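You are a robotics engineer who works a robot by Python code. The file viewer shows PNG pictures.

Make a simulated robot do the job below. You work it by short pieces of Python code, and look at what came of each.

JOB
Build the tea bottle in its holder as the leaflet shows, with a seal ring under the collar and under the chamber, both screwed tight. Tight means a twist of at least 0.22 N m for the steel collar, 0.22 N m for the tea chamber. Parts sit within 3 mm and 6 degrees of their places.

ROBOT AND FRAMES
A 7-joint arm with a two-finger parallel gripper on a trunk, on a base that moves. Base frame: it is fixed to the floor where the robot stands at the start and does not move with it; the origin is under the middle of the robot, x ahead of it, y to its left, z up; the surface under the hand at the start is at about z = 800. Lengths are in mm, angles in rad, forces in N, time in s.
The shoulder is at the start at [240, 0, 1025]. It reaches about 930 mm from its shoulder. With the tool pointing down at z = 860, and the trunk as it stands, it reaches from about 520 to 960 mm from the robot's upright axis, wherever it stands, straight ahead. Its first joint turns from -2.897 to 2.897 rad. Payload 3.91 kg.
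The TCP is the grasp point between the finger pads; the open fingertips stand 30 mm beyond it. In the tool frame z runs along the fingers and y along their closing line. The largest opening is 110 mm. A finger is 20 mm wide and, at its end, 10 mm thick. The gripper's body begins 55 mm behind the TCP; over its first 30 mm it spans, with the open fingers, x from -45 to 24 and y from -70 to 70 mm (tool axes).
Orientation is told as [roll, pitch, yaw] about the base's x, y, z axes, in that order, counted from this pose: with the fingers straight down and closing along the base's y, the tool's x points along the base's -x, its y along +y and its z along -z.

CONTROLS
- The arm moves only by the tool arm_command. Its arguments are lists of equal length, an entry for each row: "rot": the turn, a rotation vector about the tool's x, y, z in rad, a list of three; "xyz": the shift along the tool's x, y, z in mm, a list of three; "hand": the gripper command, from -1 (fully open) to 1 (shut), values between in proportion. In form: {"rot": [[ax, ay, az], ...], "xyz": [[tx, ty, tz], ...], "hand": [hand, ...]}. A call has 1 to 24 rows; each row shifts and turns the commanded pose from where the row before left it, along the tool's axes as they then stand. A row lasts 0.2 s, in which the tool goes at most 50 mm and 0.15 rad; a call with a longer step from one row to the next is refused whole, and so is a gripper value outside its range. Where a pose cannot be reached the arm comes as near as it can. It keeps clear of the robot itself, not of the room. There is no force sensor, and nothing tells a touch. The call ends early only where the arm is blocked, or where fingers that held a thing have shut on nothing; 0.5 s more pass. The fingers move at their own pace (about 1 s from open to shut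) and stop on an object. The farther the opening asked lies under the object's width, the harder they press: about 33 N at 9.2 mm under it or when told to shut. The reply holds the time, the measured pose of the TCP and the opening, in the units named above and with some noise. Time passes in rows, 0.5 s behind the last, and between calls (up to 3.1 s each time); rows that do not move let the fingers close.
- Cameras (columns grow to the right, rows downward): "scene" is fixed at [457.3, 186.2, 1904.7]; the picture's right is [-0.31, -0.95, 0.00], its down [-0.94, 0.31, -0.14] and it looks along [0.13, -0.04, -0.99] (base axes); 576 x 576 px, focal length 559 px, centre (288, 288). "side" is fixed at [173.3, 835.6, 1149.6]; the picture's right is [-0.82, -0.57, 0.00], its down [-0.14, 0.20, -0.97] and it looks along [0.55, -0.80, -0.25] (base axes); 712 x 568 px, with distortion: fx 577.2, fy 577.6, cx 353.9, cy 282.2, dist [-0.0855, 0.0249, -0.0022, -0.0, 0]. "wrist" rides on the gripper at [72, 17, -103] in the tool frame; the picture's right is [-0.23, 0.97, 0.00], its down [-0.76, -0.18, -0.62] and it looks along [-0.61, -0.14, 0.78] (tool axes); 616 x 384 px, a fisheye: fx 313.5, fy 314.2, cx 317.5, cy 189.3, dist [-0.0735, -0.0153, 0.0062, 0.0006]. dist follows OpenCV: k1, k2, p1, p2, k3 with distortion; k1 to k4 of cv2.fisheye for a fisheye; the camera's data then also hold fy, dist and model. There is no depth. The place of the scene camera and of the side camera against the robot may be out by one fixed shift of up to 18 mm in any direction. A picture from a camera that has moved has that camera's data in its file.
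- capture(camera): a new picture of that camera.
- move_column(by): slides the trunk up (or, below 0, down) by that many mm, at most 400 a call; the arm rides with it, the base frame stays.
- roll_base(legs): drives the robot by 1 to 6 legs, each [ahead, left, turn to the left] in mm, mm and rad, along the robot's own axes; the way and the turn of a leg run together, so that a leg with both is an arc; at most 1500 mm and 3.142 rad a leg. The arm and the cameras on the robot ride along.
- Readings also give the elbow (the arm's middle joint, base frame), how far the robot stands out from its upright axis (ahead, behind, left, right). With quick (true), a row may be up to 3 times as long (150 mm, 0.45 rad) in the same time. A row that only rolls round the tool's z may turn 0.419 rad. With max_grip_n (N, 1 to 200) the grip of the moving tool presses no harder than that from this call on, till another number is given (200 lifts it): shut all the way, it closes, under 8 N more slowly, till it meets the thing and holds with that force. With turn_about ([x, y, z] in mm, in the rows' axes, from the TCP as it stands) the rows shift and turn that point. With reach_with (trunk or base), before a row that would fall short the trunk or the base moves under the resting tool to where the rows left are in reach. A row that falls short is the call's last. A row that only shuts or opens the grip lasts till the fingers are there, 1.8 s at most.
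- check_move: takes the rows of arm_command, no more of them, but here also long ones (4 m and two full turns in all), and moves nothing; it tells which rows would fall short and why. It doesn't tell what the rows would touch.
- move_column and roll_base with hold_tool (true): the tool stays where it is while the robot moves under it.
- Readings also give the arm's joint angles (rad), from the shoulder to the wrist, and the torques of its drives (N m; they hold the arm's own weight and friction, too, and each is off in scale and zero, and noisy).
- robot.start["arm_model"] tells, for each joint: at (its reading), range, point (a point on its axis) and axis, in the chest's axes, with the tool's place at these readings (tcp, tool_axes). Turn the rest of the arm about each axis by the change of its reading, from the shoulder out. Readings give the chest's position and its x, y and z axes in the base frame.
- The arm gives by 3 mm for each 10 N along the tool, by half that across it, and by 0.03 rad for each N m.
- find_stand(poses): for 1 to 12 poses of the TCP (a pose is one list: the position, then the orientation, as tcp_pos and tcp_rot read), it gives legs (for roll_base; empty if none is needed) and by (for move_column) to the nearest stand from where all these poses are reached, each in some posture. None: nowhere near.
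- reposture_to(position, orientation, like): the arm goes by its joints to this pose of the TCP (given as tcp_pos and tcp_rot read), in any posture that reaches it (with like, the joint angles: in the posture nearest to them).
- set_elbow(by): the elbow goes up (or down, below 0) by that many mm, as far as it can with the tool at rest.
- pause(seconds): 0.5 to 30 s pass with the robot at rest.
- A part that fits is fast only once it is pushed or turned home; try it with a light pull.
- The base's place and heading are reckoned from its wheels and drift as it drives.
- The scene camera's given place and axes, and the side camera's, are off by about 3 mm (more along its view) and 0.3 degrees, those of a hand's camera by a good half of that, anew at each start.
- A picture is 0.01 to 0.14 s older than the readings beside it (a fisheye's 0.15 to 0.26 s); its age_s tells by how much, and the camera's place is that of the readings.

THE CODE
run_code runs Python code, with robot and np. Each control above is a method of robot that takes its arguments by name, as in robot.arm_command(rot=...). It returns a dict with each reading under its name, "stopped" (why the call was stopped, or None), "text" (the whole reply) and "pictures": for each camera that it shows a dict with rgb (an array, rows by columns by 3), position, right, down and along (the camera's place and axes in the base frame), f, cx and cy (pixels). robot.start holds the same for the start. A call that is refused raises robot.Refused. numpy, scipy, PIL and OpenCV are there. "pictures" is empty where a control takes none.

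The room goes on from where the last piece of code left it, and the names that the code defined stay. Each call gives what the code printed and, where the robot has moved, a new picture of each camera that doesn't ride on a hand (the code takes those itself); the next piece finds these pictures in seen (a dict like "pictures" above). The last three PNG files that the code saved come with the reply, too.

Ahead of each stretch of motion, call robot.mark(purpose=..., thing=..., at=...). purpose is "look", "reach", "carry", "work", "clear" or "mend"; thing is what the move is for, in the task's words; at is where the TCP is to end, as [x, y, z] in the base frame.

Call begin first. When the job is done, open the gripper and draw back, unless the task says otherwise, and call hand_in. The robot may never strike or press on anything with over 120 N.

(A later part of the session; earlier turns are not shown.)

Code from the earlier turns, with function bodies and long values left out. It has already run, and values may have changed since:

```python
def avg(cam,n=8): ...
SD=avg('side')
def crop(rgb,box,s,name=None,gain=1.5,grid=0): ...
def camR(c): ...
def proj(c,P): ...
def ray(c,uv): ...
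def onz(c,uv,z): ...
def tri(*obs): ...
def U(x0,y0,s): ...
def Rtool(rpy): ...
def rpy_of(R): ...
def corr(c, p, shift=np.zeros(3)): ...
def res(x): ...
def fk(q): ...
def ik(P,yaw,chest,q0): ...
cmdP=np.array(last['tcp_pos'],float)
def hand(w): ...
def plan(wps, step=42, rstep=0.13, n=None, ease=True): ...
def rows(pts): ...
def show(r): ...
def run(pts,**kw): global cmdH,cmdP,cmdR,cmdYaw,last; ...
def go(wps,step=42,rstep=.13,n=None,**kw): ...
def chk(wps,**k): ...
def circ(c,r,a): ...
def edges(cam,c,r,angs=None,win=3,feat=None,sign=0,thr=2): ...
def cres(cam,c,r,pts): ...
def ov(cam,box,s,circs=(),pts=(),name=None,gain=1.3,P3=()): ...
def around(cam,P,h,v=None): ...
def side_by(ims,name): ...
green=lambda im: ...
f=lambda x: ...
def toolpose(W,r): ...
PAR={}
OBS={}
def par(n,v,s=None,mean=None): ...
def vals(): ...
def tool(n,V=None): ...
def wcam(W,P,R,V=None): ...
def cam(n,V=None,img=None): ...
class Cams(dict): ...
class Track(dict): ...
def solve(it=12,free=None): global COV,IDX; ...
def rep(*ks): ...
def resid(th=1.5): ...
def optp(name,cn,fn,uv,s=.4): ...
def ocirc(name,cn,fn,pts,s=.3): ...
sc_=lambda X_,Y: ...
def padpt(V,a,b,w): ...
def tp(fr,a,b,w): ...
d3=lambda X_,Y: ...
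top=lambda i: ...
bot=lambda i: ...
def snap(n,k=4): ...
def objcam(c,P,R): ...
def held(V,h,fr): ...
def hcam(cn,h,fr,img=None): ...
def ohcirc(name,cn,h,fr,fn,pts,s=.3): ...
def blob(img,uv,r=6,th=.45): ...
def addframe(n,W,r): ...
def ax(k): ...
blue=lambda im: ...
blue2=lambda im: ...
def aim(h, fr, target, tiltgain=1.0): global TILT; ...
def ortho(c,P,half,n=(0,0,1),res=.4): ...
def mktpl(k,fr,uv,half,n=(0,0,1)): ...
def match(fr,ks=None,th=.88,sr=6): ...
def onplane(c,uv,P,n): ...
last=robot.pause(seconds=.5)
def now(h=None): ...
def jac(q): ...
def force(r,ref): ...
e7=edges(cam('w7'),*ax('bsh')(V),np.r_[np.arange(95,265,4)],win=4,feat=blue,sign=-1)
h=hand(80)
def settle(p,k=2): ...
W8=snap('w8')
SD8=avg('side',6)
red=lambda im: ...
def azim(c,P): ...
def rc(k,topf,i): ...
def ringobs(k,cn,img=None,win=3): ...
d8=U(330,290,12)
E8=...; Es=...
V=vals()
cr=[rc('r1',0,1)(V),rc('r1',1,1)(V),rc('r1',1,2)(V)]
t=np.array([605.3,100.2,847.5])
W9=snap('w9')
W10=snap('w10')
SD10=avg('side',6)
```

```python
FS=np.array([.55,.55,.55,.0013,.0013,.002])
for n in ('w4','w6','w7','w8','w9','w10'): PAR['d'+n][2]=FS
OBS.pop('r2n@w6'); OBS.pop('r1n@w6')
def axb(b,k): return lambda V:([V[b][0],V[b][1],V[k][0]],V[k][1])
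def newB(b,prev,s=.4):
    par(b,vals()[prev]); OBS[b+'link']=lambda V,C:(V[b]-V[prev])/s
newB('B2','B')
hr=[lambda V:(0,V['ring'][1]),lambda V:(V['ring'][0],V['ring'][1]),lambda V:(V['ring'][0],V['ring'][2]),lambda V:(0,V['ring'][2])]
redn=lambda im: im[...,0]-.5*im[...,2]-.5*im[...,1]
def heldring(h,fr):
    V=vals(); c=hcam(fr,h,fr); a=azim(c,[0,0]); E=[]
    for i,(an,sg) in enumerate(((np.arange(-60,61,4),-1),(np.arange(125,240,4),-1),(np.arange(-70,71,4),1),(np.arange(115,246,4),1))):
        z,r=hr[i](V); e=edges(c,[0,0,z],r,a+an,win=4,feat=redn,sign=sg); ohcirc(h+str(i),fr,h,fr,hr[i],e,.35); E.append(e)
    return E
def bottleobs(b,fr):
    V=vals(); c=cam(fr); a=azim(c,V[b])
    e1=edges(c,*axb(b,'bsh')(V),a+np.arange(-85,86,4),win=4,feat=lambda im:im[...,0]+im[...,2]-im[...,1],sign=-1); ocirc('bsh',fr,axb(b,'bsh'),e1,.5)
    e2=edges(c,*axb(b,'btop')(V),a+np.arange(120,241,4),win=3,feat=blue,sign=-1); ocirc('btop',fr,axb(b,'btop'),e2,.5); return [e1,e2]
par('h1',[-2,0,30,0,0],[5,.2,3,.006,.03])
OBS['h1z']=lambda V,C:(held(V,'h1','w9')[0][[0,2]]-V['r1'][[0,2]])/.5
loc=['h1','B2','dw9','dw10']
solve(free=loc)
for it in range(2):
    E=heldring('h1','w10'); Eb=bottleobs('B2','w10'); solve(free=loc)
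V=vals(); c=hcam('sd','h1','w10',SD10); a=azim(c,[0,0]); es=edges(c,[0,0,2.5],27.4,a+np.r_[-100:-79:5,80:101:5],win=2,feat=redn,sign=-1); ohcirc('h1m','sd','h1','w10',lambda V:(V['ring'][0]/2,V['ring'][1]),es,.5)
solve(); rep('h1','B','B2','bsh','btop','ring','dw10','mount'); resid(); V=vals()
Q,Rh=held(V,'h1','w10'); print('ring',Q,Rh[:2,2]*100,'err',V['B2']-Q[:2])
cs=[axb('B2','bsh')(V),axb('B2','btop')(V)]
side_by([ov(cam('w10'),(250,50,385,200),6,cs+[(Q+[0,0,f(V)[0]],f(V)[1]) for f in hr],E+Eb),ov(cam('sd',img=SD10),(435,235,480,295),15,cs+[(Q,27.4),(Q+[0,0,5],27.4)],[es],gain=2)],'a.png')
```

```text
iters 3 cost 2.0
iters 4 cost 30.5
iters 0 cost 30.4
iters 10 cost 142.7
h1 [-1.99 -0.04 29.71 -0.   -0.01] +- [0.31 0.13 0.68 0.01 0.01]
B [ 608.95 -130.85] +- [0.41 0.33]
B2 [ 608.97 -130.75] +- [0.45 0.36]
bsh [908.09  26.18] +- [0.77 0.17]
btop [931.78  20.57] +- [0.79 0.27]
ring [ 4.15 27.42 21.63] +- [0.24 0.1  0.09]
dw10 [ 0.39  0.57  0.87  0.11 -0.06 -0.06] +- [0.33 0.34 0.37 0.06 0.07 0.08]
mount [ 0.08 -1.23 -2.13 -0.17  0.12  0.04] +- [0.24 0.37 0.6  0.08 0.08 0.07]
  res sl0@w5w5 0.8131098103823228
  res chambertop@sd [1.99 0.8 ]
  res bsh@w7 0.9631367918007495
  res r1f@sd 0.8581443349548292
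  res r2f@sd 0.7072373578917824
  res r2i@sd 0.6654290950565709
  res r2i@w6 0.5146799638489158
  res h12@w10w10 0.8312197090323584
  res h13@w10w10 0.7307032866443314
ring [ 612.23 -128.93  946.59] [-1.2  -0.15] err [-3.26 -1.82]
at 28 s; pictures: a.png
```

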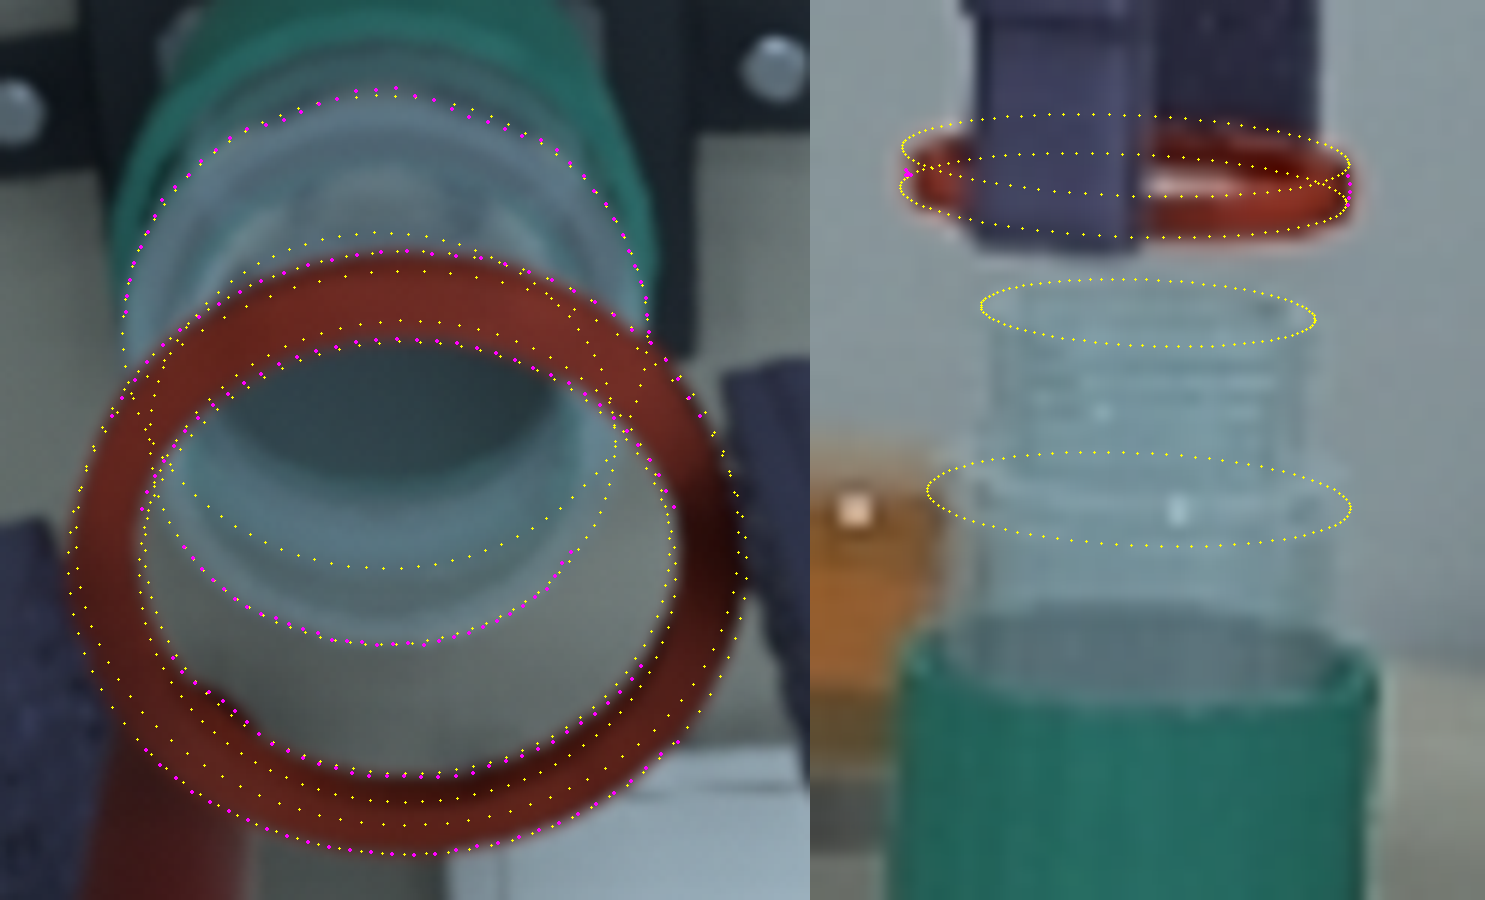

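```python
t=aim('h1','w10',[*V['B2'],935],.4)
run(settle(np.array([(t[0],t[1],t[2]+4,.1,1),(*t,.1,1)]),1))
W11=snap('w11'); SD11=avg('side',6); match('w11',['screwL','screwR','ringF','gold'])
solve(free=['dw11']); Eb=bottleobs('B2','w11'); 
V=vals(); c=hcam('sd','h1','w11',SD11); a=azim(c,[0,0]); es=edges(c,[0,0,2.5],27.4,a+np.r_[-100:-79:5,80:101:5],win=2,feat=redn,sign=-1); ohcirc('h1m','sd','h1','w11',lambda V:(V['ring'][0]/2,V['ring'][1]),es,.5)
solve(free=['dw11','B2']); V=vals(); rep('dw11','B2')
Q,Rh=held(V,'h1','w11'); print('ring',Q,Rh[:2,2]*100,'err',V['B2']-Q[:2])
side_by([ov(cam('w11'),(250,50,385,200),6,cs,Eb),ov(cam('sd',img=SD11),(435,235,480,295),15,cs+[(Q,27.4),(Q+[0,0,5],27.4)],[es],gain=2)],'a.png')
```

```text
t 28.6 tcp [606.0, -131.7, 964.1] rot [-0.003, 0.003, 0.097] cmd [ 605.98 -131.8   962.42] 0.1 w 53.7 stopped None 
   q [1.644, 1.588, -1.433, 2.377, -1.459, 1.656, -2.499] tau [0.86, 12.98, 9.24, -1.24, -0.07, 0.03, 0.13] elbow [315.5, -349.8, 1132.9] chest [209.7, 15.4, 1123.8]
w11 tool [ 605.74 -131.67  964.23] [-0.0017, 0.0035, 0.0981] off [-0.23  0.13  1.81]
   screwL 0.99 [-0.3  -0.33 -0.  ]
   screwR 0.99 [-0.03 -0.64 -0.  ]
   ringF 0.97 [-0.64 -0.24 -0.  ]
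   gold 0.97 [-0.91 -0.2  -0.  ]
iters 2 cost 0.6
iters 3 cost 20.6
dw11 [ 0.17  0.25 -0.48  0.06 -0.04 -0.09] +- [0.2  0.2  0.31 0.05 0.06 0.06]
B2 [ 609.   -130.73] +- [0.13 0.14]
ring [ 607.81 -131.3   934.04] [-1.21 -0.1 ] err [1.19 0.58]
at 29 s; pictures: scene, side, a.png
```

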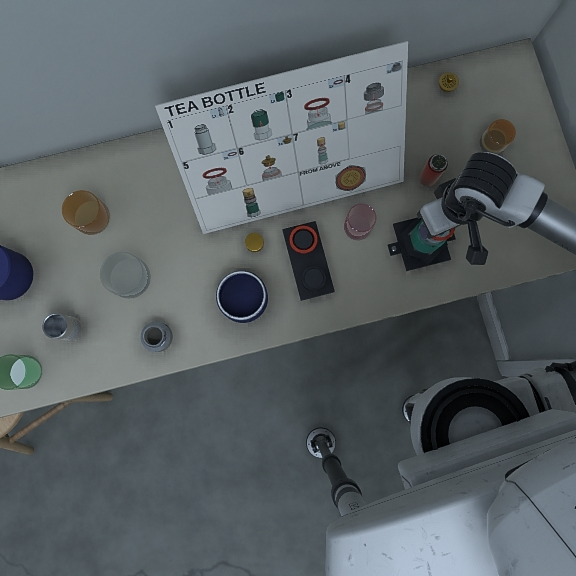

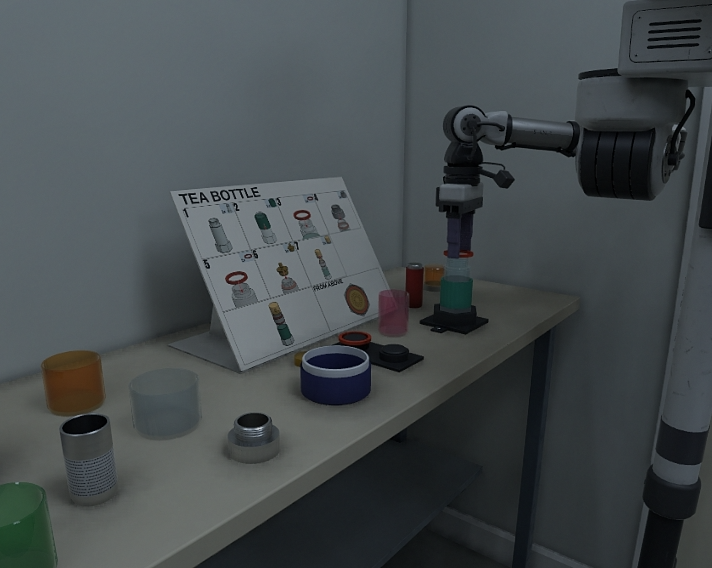

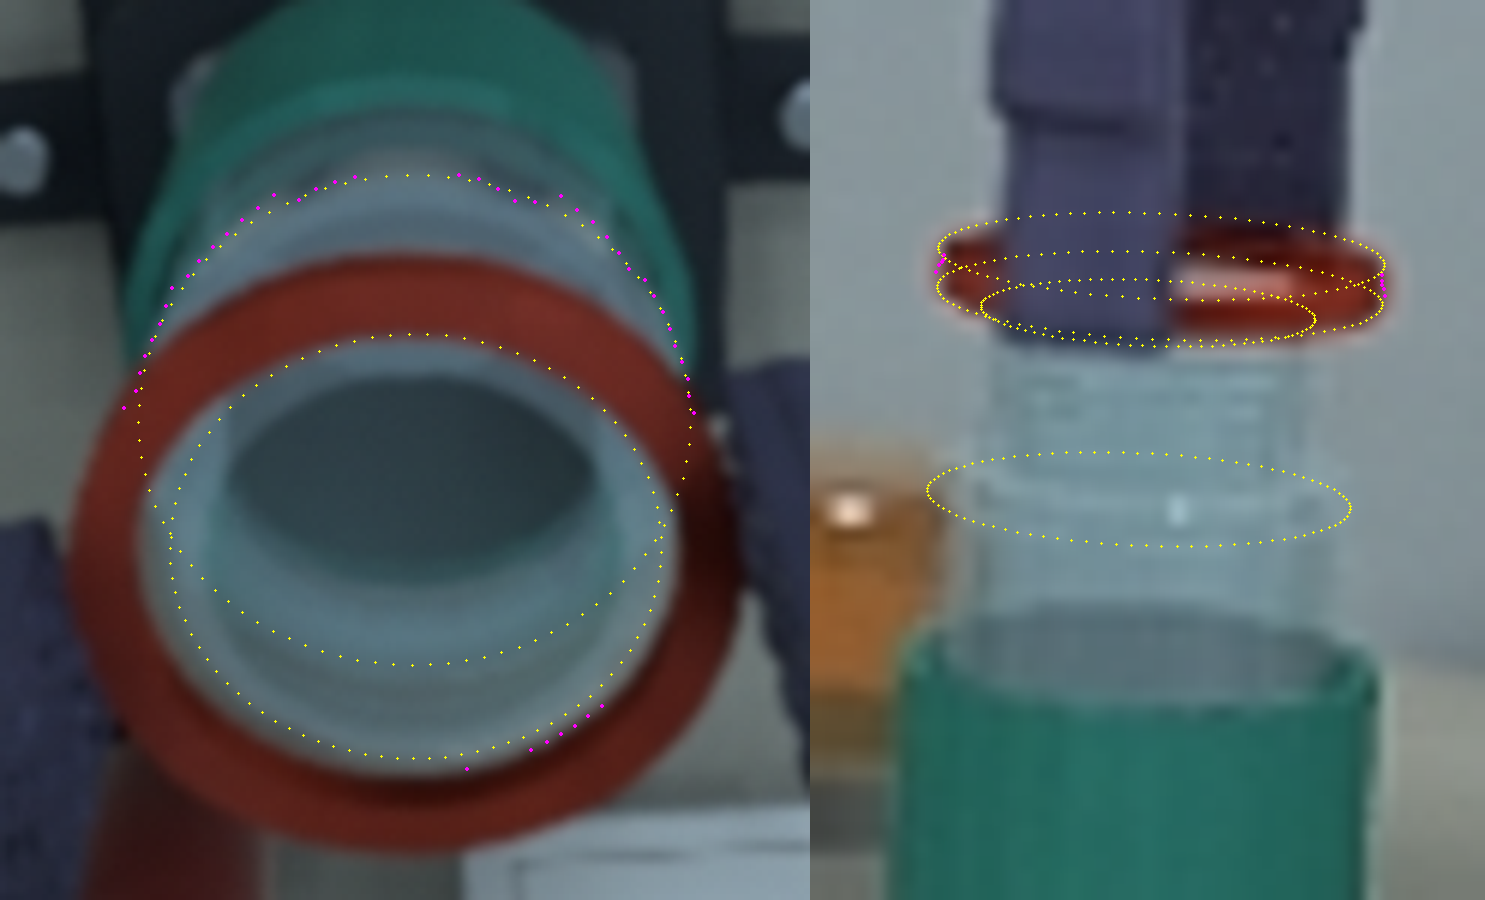

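```python
ref=last; t=cmdP+[1.2,.6,0]
run([(t[0],t[1],t[2]-.5,.1,1),(t[0],t[1],t[2]-3,.1,1),(t[0],t[1],t[2]-6.5,.1,1),(t[0],t[1],t[2]-6.5,.1,1)])
W12=snap('w12'); SD12=avg('side',4); match('w12',['screwL','screwR','ringF','gold']); solve(free=['dw12']); V=vals()
Q,Rh=held(V,'h1','w12'); print('ring',Q,'err',V['B2']-Q[:2],force(last,ref))
side_by([ov(cam('w12'),(250,50,385,200),6,[(Q+[0,0,f(V)[0]],f(V)[1]) for f in hr[:2]]),ov(cam('sd',img=SD12),(435,235,480,295),15,[(Q,27.4)],gain=2)],'a.png')
```

```text
t 29.7 tcp [609.1, -131.0, 957.3] rot [-0.003, 0.003, 0.097] cmd [ 607.18 -131.2   955.92] 0.1 w 53.7 stopped None 
   q [1.642, 1.581, -1.452, 2.375, -1.478, 1.648, -2.499] tau [1.14, 12.73, 9.8, -1.18, -0.03, 0.03, 0.12] elbow [316.9, -350.1, 1133.5] chest [209.7, 15.4, 1123.8]
w12 tool [ 608.27 -131.1   957.57] [-0.0018, 0.0031, 0.0979] off [1.1  0.1  1.65]
   screwL 0.98 [0.34 0.74 0.  ]
   screwR 0.99 [0.35 0.59 0.  ]
   ringF 0.97 [-0.09  0.99  0.  ]
   gold 0.96 [-0.25  1.03  0.  ]
iters 2 cost 0.7
ring [ 609.97 -131.6   927.73] err [-0.97  0.87] [-0.21  0.07  1.59]
at 30 s; pictures: scene, side, a.png
```

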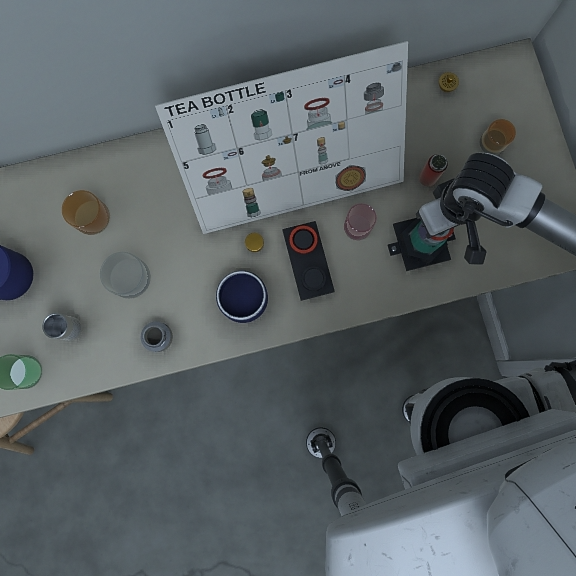

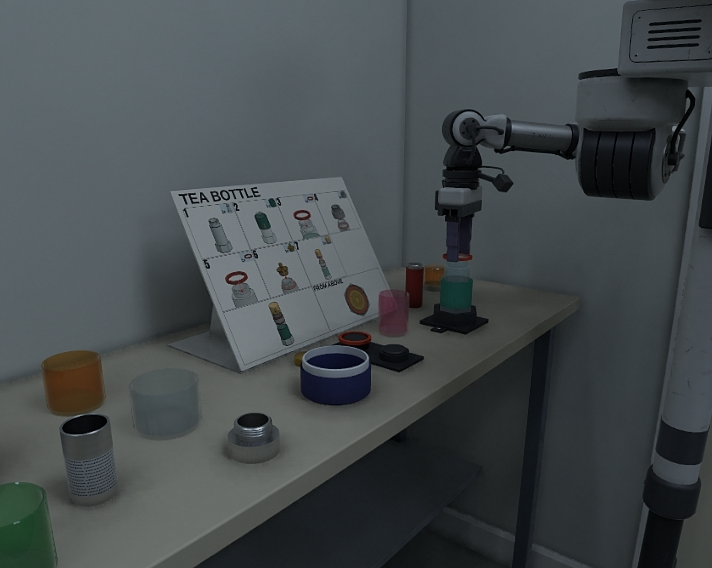

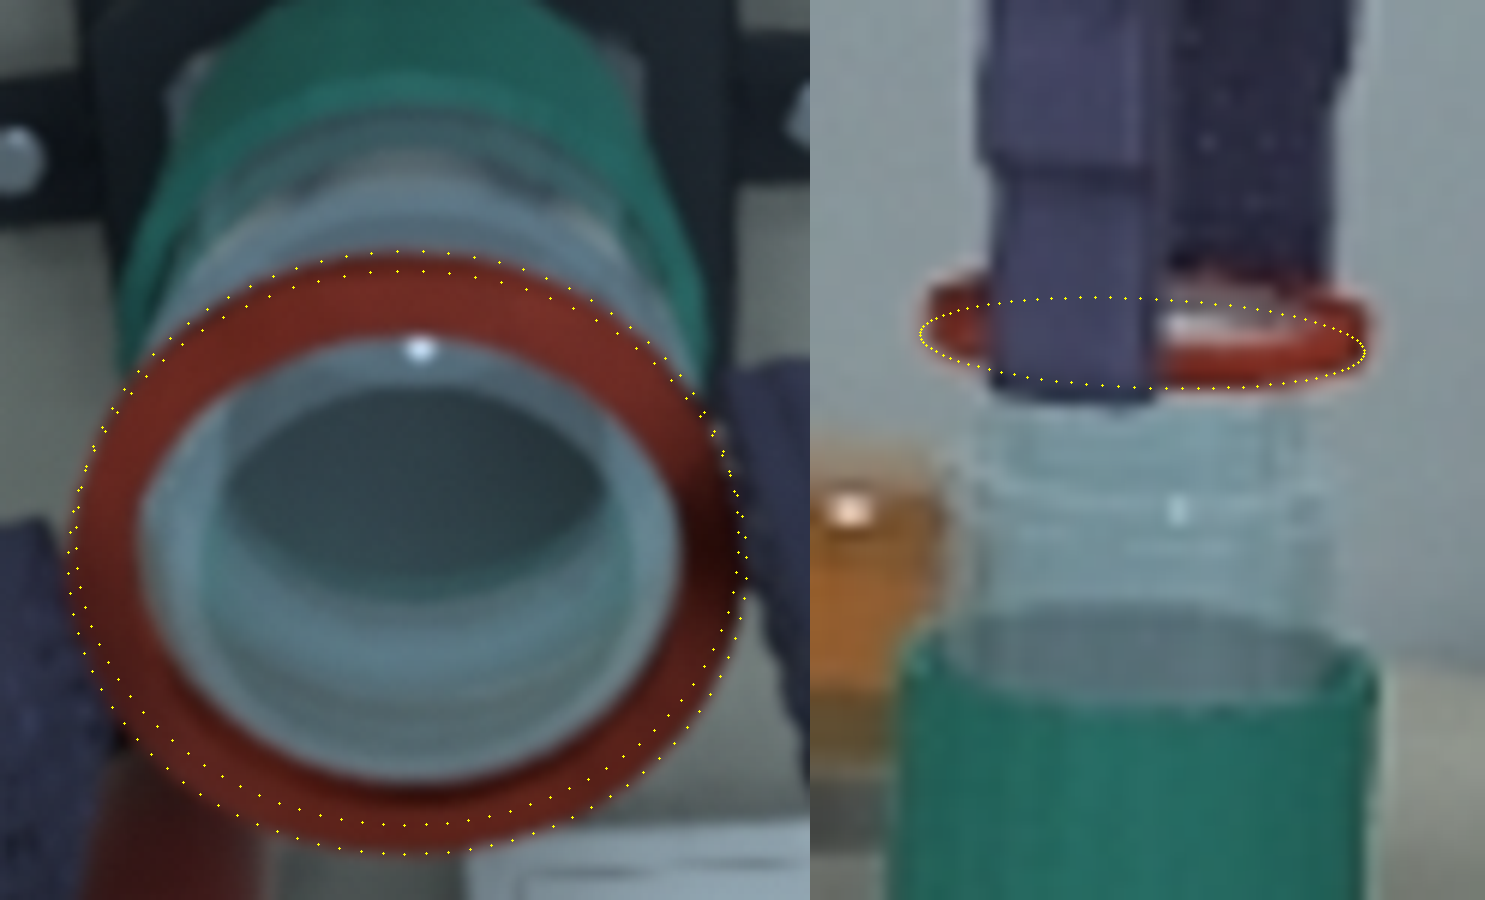

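```python
ref=last; t=cmdP+[-.2,.7,0]
run([(t[0],t[1],z,.1,1) for z in (951,945,940,937,935.7,935.7)])
W13=snap('w13'); SD13=avg('side',4); match('w13',['screwL','screwR','ringF','gold']); solve(free=['dw13']); V=vals()
Q,Rh=held(V,'h1','w13'); print('ring',Q,'err',V['B2']-Q[:2],force(last,ref))
side_by([ov(cam('w13'),(250,50,385,220),6,cs+[(Q+[0,0,f(V)[0]],f(V)[1]) for f in hr[:1]]),ov(cam('sd',img=SD13),(435,235,480,295),15,[(Q,27.4)],gain=2)],'a.png')
```

```text
t 31.0 tcp [605.8, -129.8, 940.3] rot [-0.003, -0.001, 0.098] cmd [ 606.98 -130.5   935.7 ] 0.1 w 54.2 stopped None 
   q [1.646, 1.562, -1.499, 2.388, -1.527, 1.627, -2.496] tau [0.66, 11.22, 4.1, -0.8, 0.12, 0.05, 0.14] elbow [316.6, -345.1, 1125.0] chest [208.5, 15.8, 1124.3]
w13 tool [ 606.01 -129.41  940.6 ] [-0.0024, -0.0005, 0.0996] off [-0.97  1.09  4.9 ]
   screwL 0.98 [-0.41  0.46  0.  ]
   screwR 0.99 [-0.22  0.87  0.  ]
   ringF 0.95 [-1.41 -0.3  -0.  ]
   gold 0.94 [-1.72 -0.28 -0.  ]
iters 2 cost 1.4
ring [ 608.15 -129.91  911.53] err [ 0.85 -0.81] [ -0.43   0.48 -17.74]
at 31 s; pictures: scene, side, a.png
```

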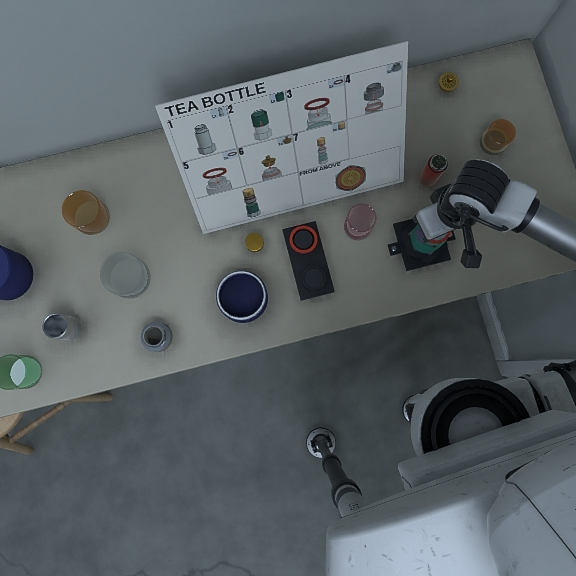

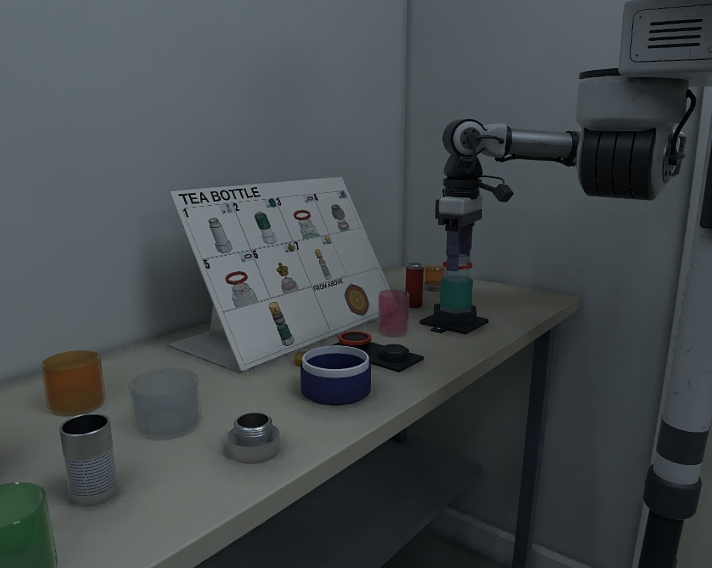

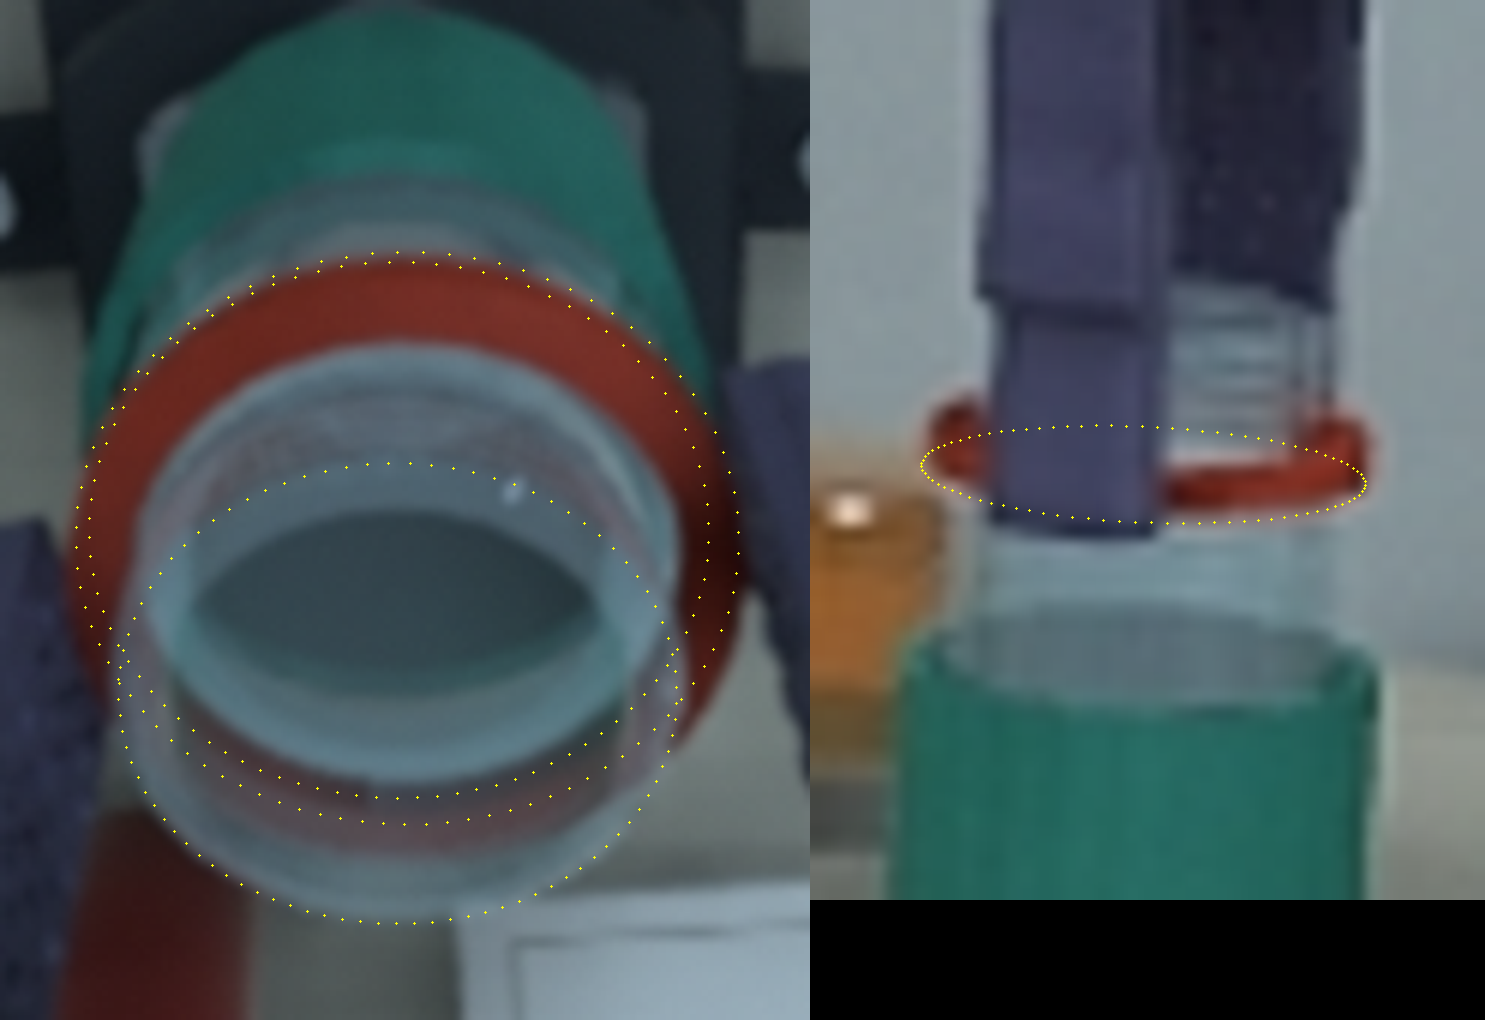

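```python
robot.mark(purpose='clear',thing='first seal ring',at=[607,-130,980])
h=hand(78)
run([(607.2,-130.7,938.5,.1,1),(607.2,-130.7,938.5,.1,h)])
robot.mark(purpose='reach',thing='steel collar',at=[593,426,835])
TILT=np.zeros(2); V=vals(); print(V['collartop'])
run(settle(plan([(607.2,-130.7,975,.1,h),(605,-70,995,.15,h),(597,330,940,.44,h),(593.5,425.5,885,.5,h)])))
W14=snap('w14'); SD14=avg('side',6); SC14=avg('scene',6)
crop(W14['rgb'],(0,0,616,300),2.4,'a.png')
side_by([crop(SD14['rgb'],(430,245,485,325),12,gain=2),crop(SC14['rgb'],(395,205,460,270),13,gain=1.8)],'b.png')
```

```text
t 32.1 tcp [606.6, -130.6, 938.6] rot [0.002, 0.007, 0.097] cmd [ 607.2 -130.7  938.5] 0.1 w 78.0 stopped None 
   q [1.641, 1.562, -1.504, 2.381, -1.525, 1.627, -2.499] tau [0.95, 12.79, 9.94, -1.06, 0.01, 0.14, 0.07] elbow [318.7, -348.4, 1123.0] chest [209.2, 16.0, 1124.1]
[593.   426.74 838.56]
t 35.9 tcp [594.5, 426.0, 884.7] rot [0.001, -0.003, 0.5] cmd [593.5 425.5 885. ] 0.5 w 78.0 stopped None 
   q [-0.072, 1.639, -1.714, 1.806, -1.539, 1.415, -1.77] tau [0.9, 17.29, 12.26, -0.86, -0.08, -0.03, 0.12] elbow [664.4, 74.9, 1144.9] chest [209.2, 15.9, 1124.1]
w14 tool [594.14 424.94 884.37] [0.0005, -0.0021, 0.4996] off [ 0.64 -0.56 -0.63]
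at 36 s; pictures: scene, side, a.png, b.png
```

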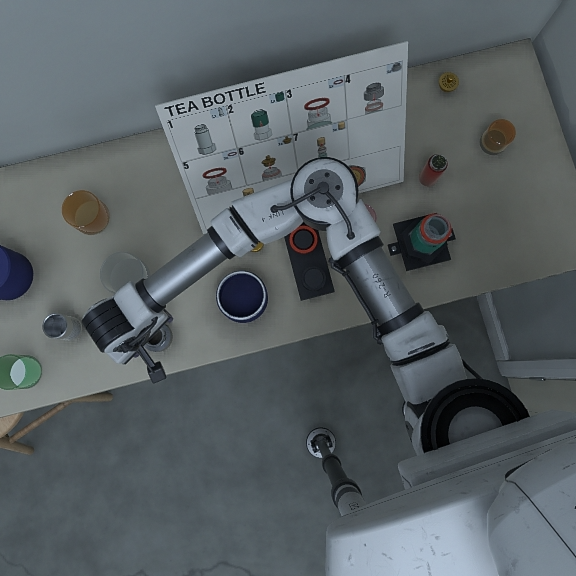

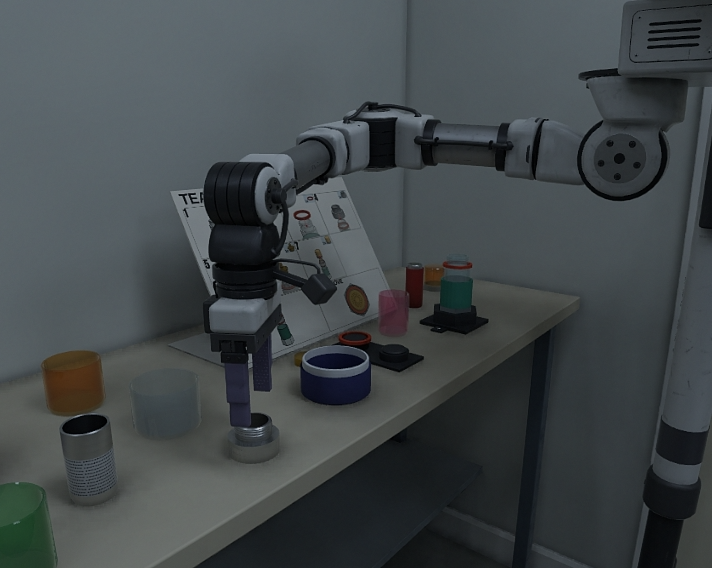

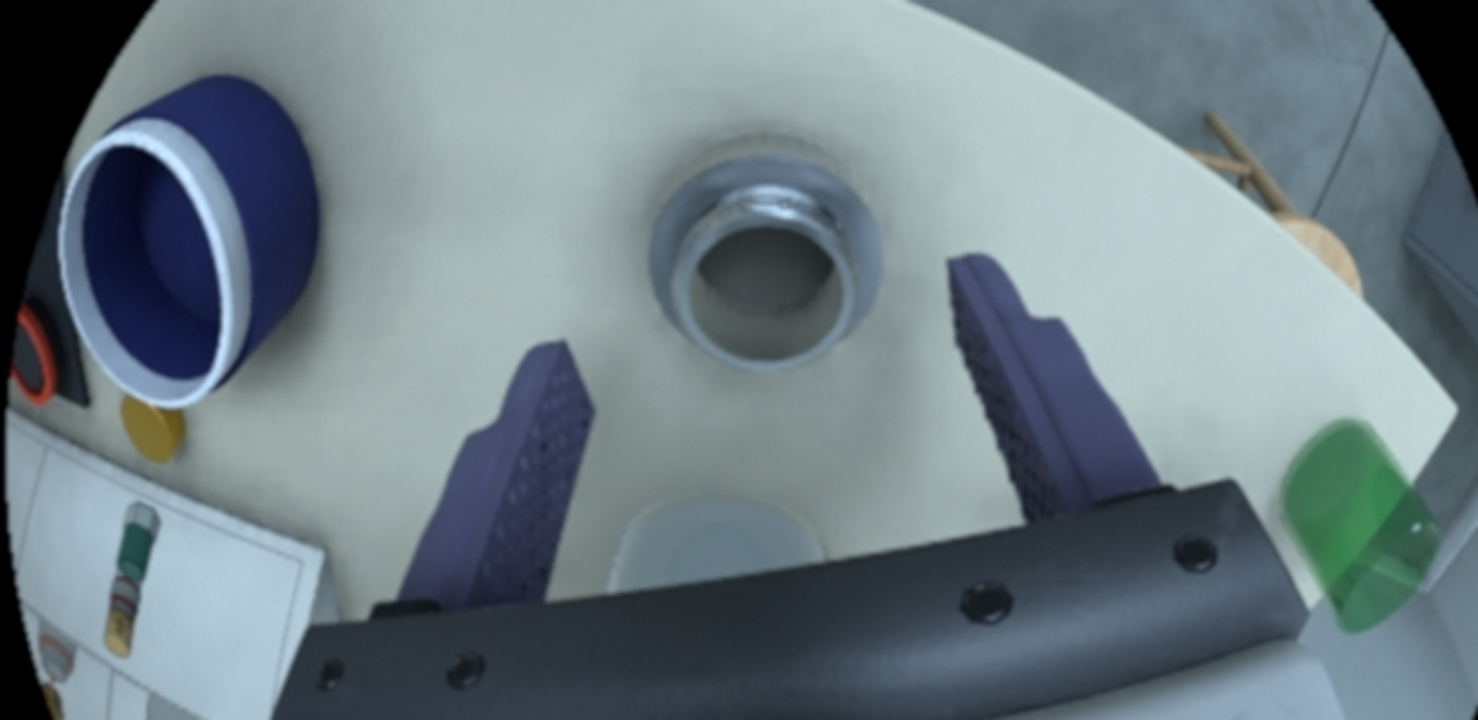

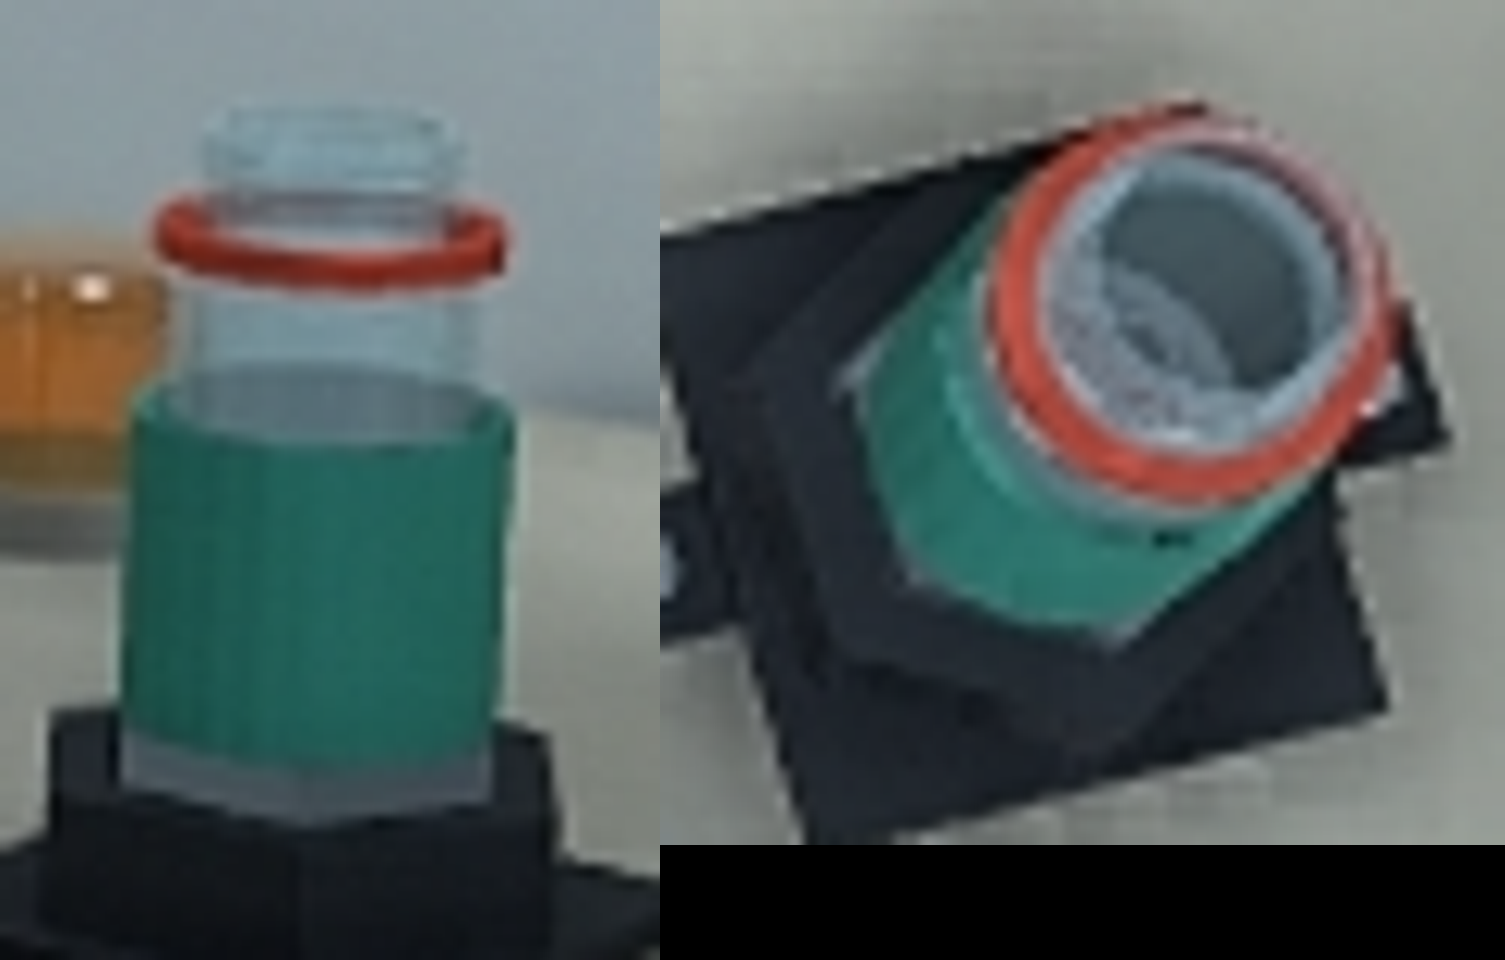

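```python
side_by([crop(SD['rgb'],(435,248,480,285),16,gain=2),crop(SD14['rgb'],(435,248,480,285),16,gain=2)],'b.png')
par('col',[19.5,28.5,38,16.5,20]); par('c0',[593,426.7])
cf=[lambda V:(V['col'][0],V['col'][1]),lambda V:(V['col'][2],V['col'][3]),lambda V:(V['col'][2],V['col'][4]),lambda V:(0,V['col'][1])]
def cw(i): return lambda V:([V['c0'][0],V['c0'][1],V['tz'][0]+cf[i](V)[0]],cf[i](V)[1])
bl=lambda im: im[...,2]-im[...,1]*.5-im[...,0]*.5; gray=lambda im: im.mean(2)
OBS['ctop']=lambda V,C:(V['collartop']-cw(1)(V)[0])/.2
for it in range(2):
    V=vals(); EC={}
    for cn,i,an,ft,sg in [('w14',0,np.arange(-125,126,5),bl,-1),('w14',1,np.arange(0,360,6),gray,1),('w14',2,np.arange(125,236,5),bl,-1),('sd',0,np.arange(-115,116,5),bl,-1),('sd',1,np.arange(0,360,8),gray,1),('sd',3,np.arange(-20,70,5),gray,1),('sc',0,np.arange(0,360,8),bl,-1)]:
        c=cam(cn); e=edges(c,*cw(i)(V),azim(c,V['c0'])+an,win=3 if cn=='w14' else 1.8,feat=ft,sign=sg,thr=1); ocirc('col%d'%i,cn,cw(i),e,.35); EC.setdefault(cn,[]).append(e)
    solve(free=['col','c0','dw14'] if it==0 else None)
rep('col','c0','tz','dw14','mount','B2'); resid(2); V=vals(); print(tool('w14')[0])
cc=[cw(i)(V) for i in range(4)]
side_by([ov(cam('w14'),(260,45,380,165),7,cc,EC['w14']),ov(cam('sd'),(220,405,286,470),10,cc,EC['sd'],gain=1.8)],'a.png')
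```

```text
iters 3 cost 10.9
iters 8 cost 170.9
col [21.16 28.71 38.06 17.18 19.74] +- [0.33 0.14 0.33 0.11 0.19]
c0 [593.19 426.2 ] +- [0.54 0.5 ]
tz [800.2] +- [0.73]
dw14 [-0.09  0.18  0.34  0.    0.   -0.  ] +- [0.45 0.48 0.49 0.07 0.07 0.11]
mount [ 0.13 -1.23 -2.07 -0.17  0.1   0.06] +- [0.23 0.37 0.56 0.08 0.07 0.06]
B2 [ 609.   -130.55] +- [0.4  0.28]
  res sl0@w5w5 0.8128190720084805
  res bsh@w7 0.9607198013876765
  res r1f@sd 0.8718839623012723
  res h12@w10w10 0.8203724536313569
  res bsh@w11 0.7712483112432121
  res btop@w11 2.887088239184083
[594.05 425.12 884.71]
at 36 s; pictures: b.png, a.png
```

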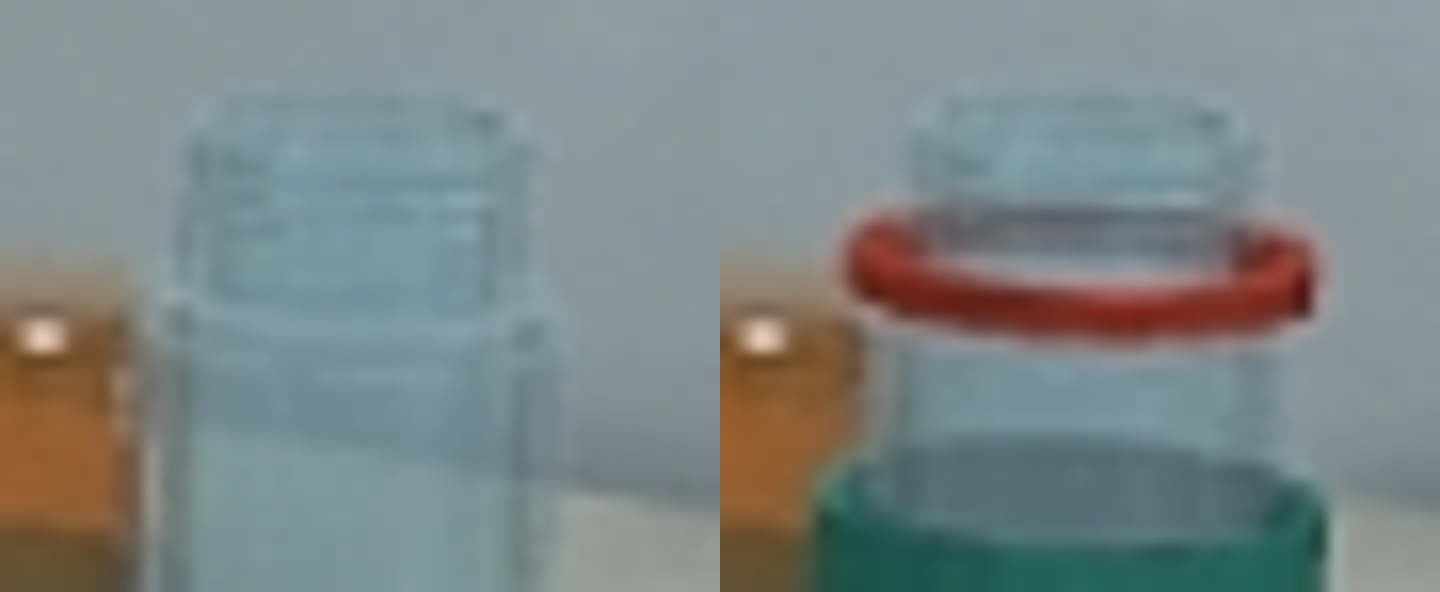

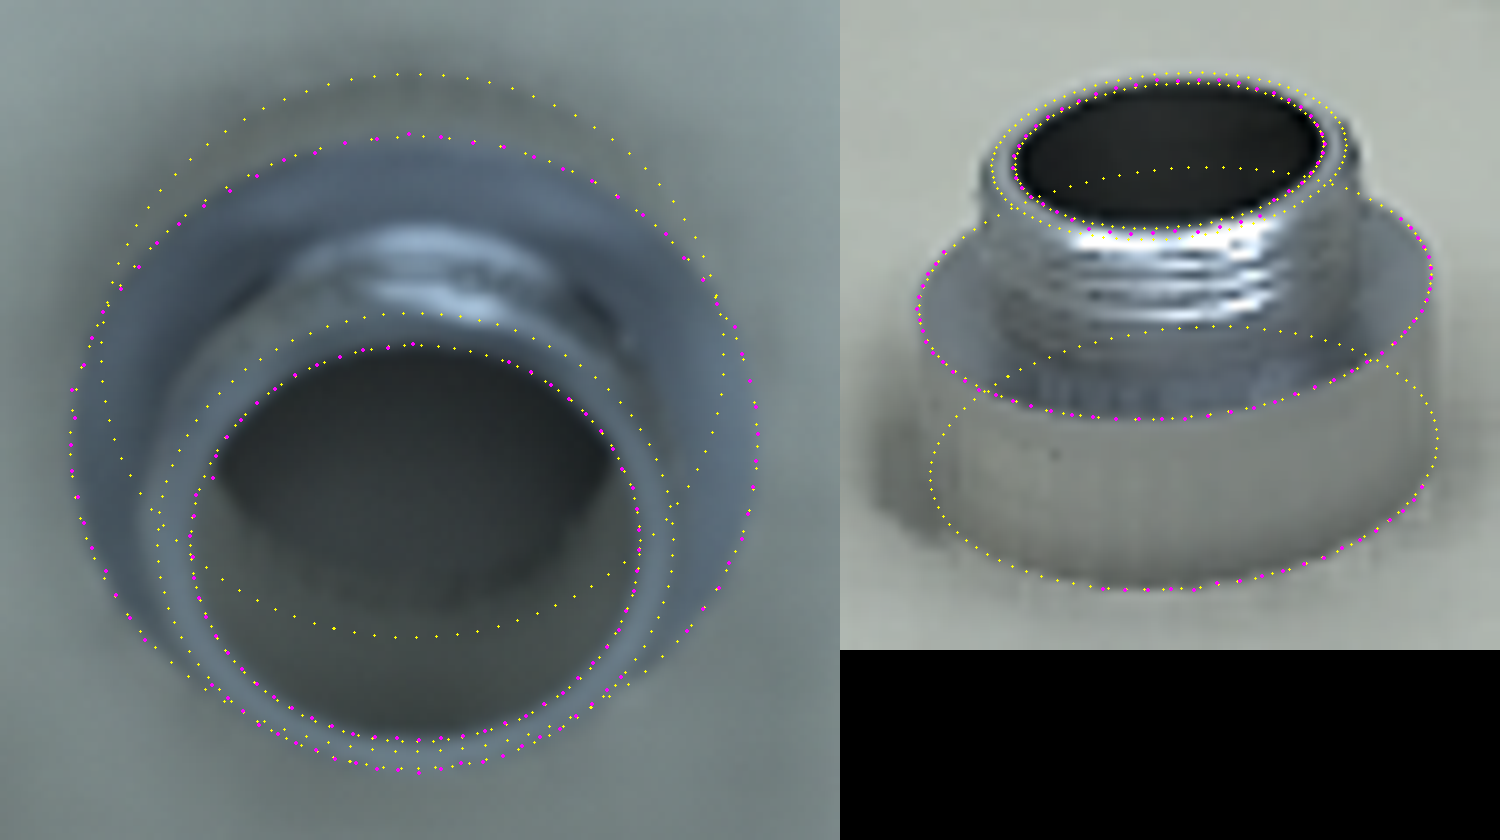

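```python
OBS.pop('btop@w11')
robot.mark(purpose='reach',thing='steel collar',at=[593,426,834])
t=np.array([593.5,426.8,833.8])
run([(t[0],t[1],866,.5,hand(76)),(t[0],t[1],842,.5,hand(72)),(*t,.5,hand(72)),(*t,.5,1)],max_grip_n=200)
W15=snap('w15'); SD15=avg('side',4)
assert 52<last['grip_width']<59
robot.mark(purpose='carry',thing='steel collar',at=[609,-131,955])
run(settle(plan([(593.5,426,875,.5,1),(596,330,960,.5,1),(606,-60,1005,.5,1),(608.5,-130,980,.5,1)])))
W16=snap('w16'); SD16=avg('side',6); SC16=avg('scene',6); match('w16',['screwL','screwR','ringF','gold'])
side_by([crop(W15['rgb'],(220,40,420,230),3.7),crop(W16['rgb'],(220,40,420,230),3.7)],'a.png')
crop(SD16['rgb'],(415,210,505,330),9,'b.png',gain=2); print(last['text'])
```

```text
t 38.0 tcp [593.4, 425.7, 833.3] rot [-0.001, -0.002, 0.498] cmd [593.5 426.8 833.8] 0.5 w 57.2 stopped None 
   q [-0.084, 1.576, -1.782, 1.787, -1.613, 1.363, -1.765] tau [0.41, 17.16, 11.88, -0.83, -0.02, 0.0, 0.09] elbow [662.0, 78.6, 1118.4] chest [209.8, 15.2, 1119.6]
w15 tool [592.99 425.29 834.25] [0.0001, -0.0012, 0.4984] off [-0.51 -1.51  0.45]
t 42.2 tcp [608.1, -133.0, 980.2] rot [-0.001, -0.002, 0.498] cmd [ 608.5 -130.   980. ] 0.5 w 57.2 stopped None 
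   q [1.637, 1.597, -1.372, 2.361, -1.41, 1.689, -2.902] tau [0.9, 12.61, 10.52, -1.58, 0.06, 0.17, 0.08] elbow [318.9, -343.4, 1139.4] chest [209.9, 15.2, 1120.0]
w16 tool [ 607.95 -132.94  980.18] [0.0007, -0.0016, 0.4994] off [-0.55 -2.94  0.18]
   screwL 0.98 [-1.02 -0.96 -0.  ]
   screwR 0.99 [-1.09 -0.79 -0.  ]
   ringF 0.97 [-1.18 -1.18 -0.  ]
   gold no 0.37
time: 42.2
tcp_pos: [608.1, -133.0, 980.2]
tcp_rot: [-0.001, -0.002, 0.498]
grip_width: 57.2
joint angles: [1.637, 1.597, -1.372, 2.361, -1.41, 1.689, -2.902]
joint torques: [0.9, 12.61, 10.52, -1.58, 0.06, 0.17, 0.08]
elbow: [318.9, -343.4, 1139.4]
joints allow a turn about the tool's z of: [3.84, 0.0]
trunk travel left (down, up): [-635.0, 47.0]
robot x, y, heading: [70.0, 12.7, -0.005]
stands out: [590.0, 340.0, 340.0, 429.0]
chest position: [209.9, 15.2, 1120.0]
chest axes: [[1.0, 0.0003, 0.0], [-0.0003, 1.0, 0.0], [0.0, 0.0, 1.0]]
at 42 s; pictures: scene, side, a.png, b.png
```

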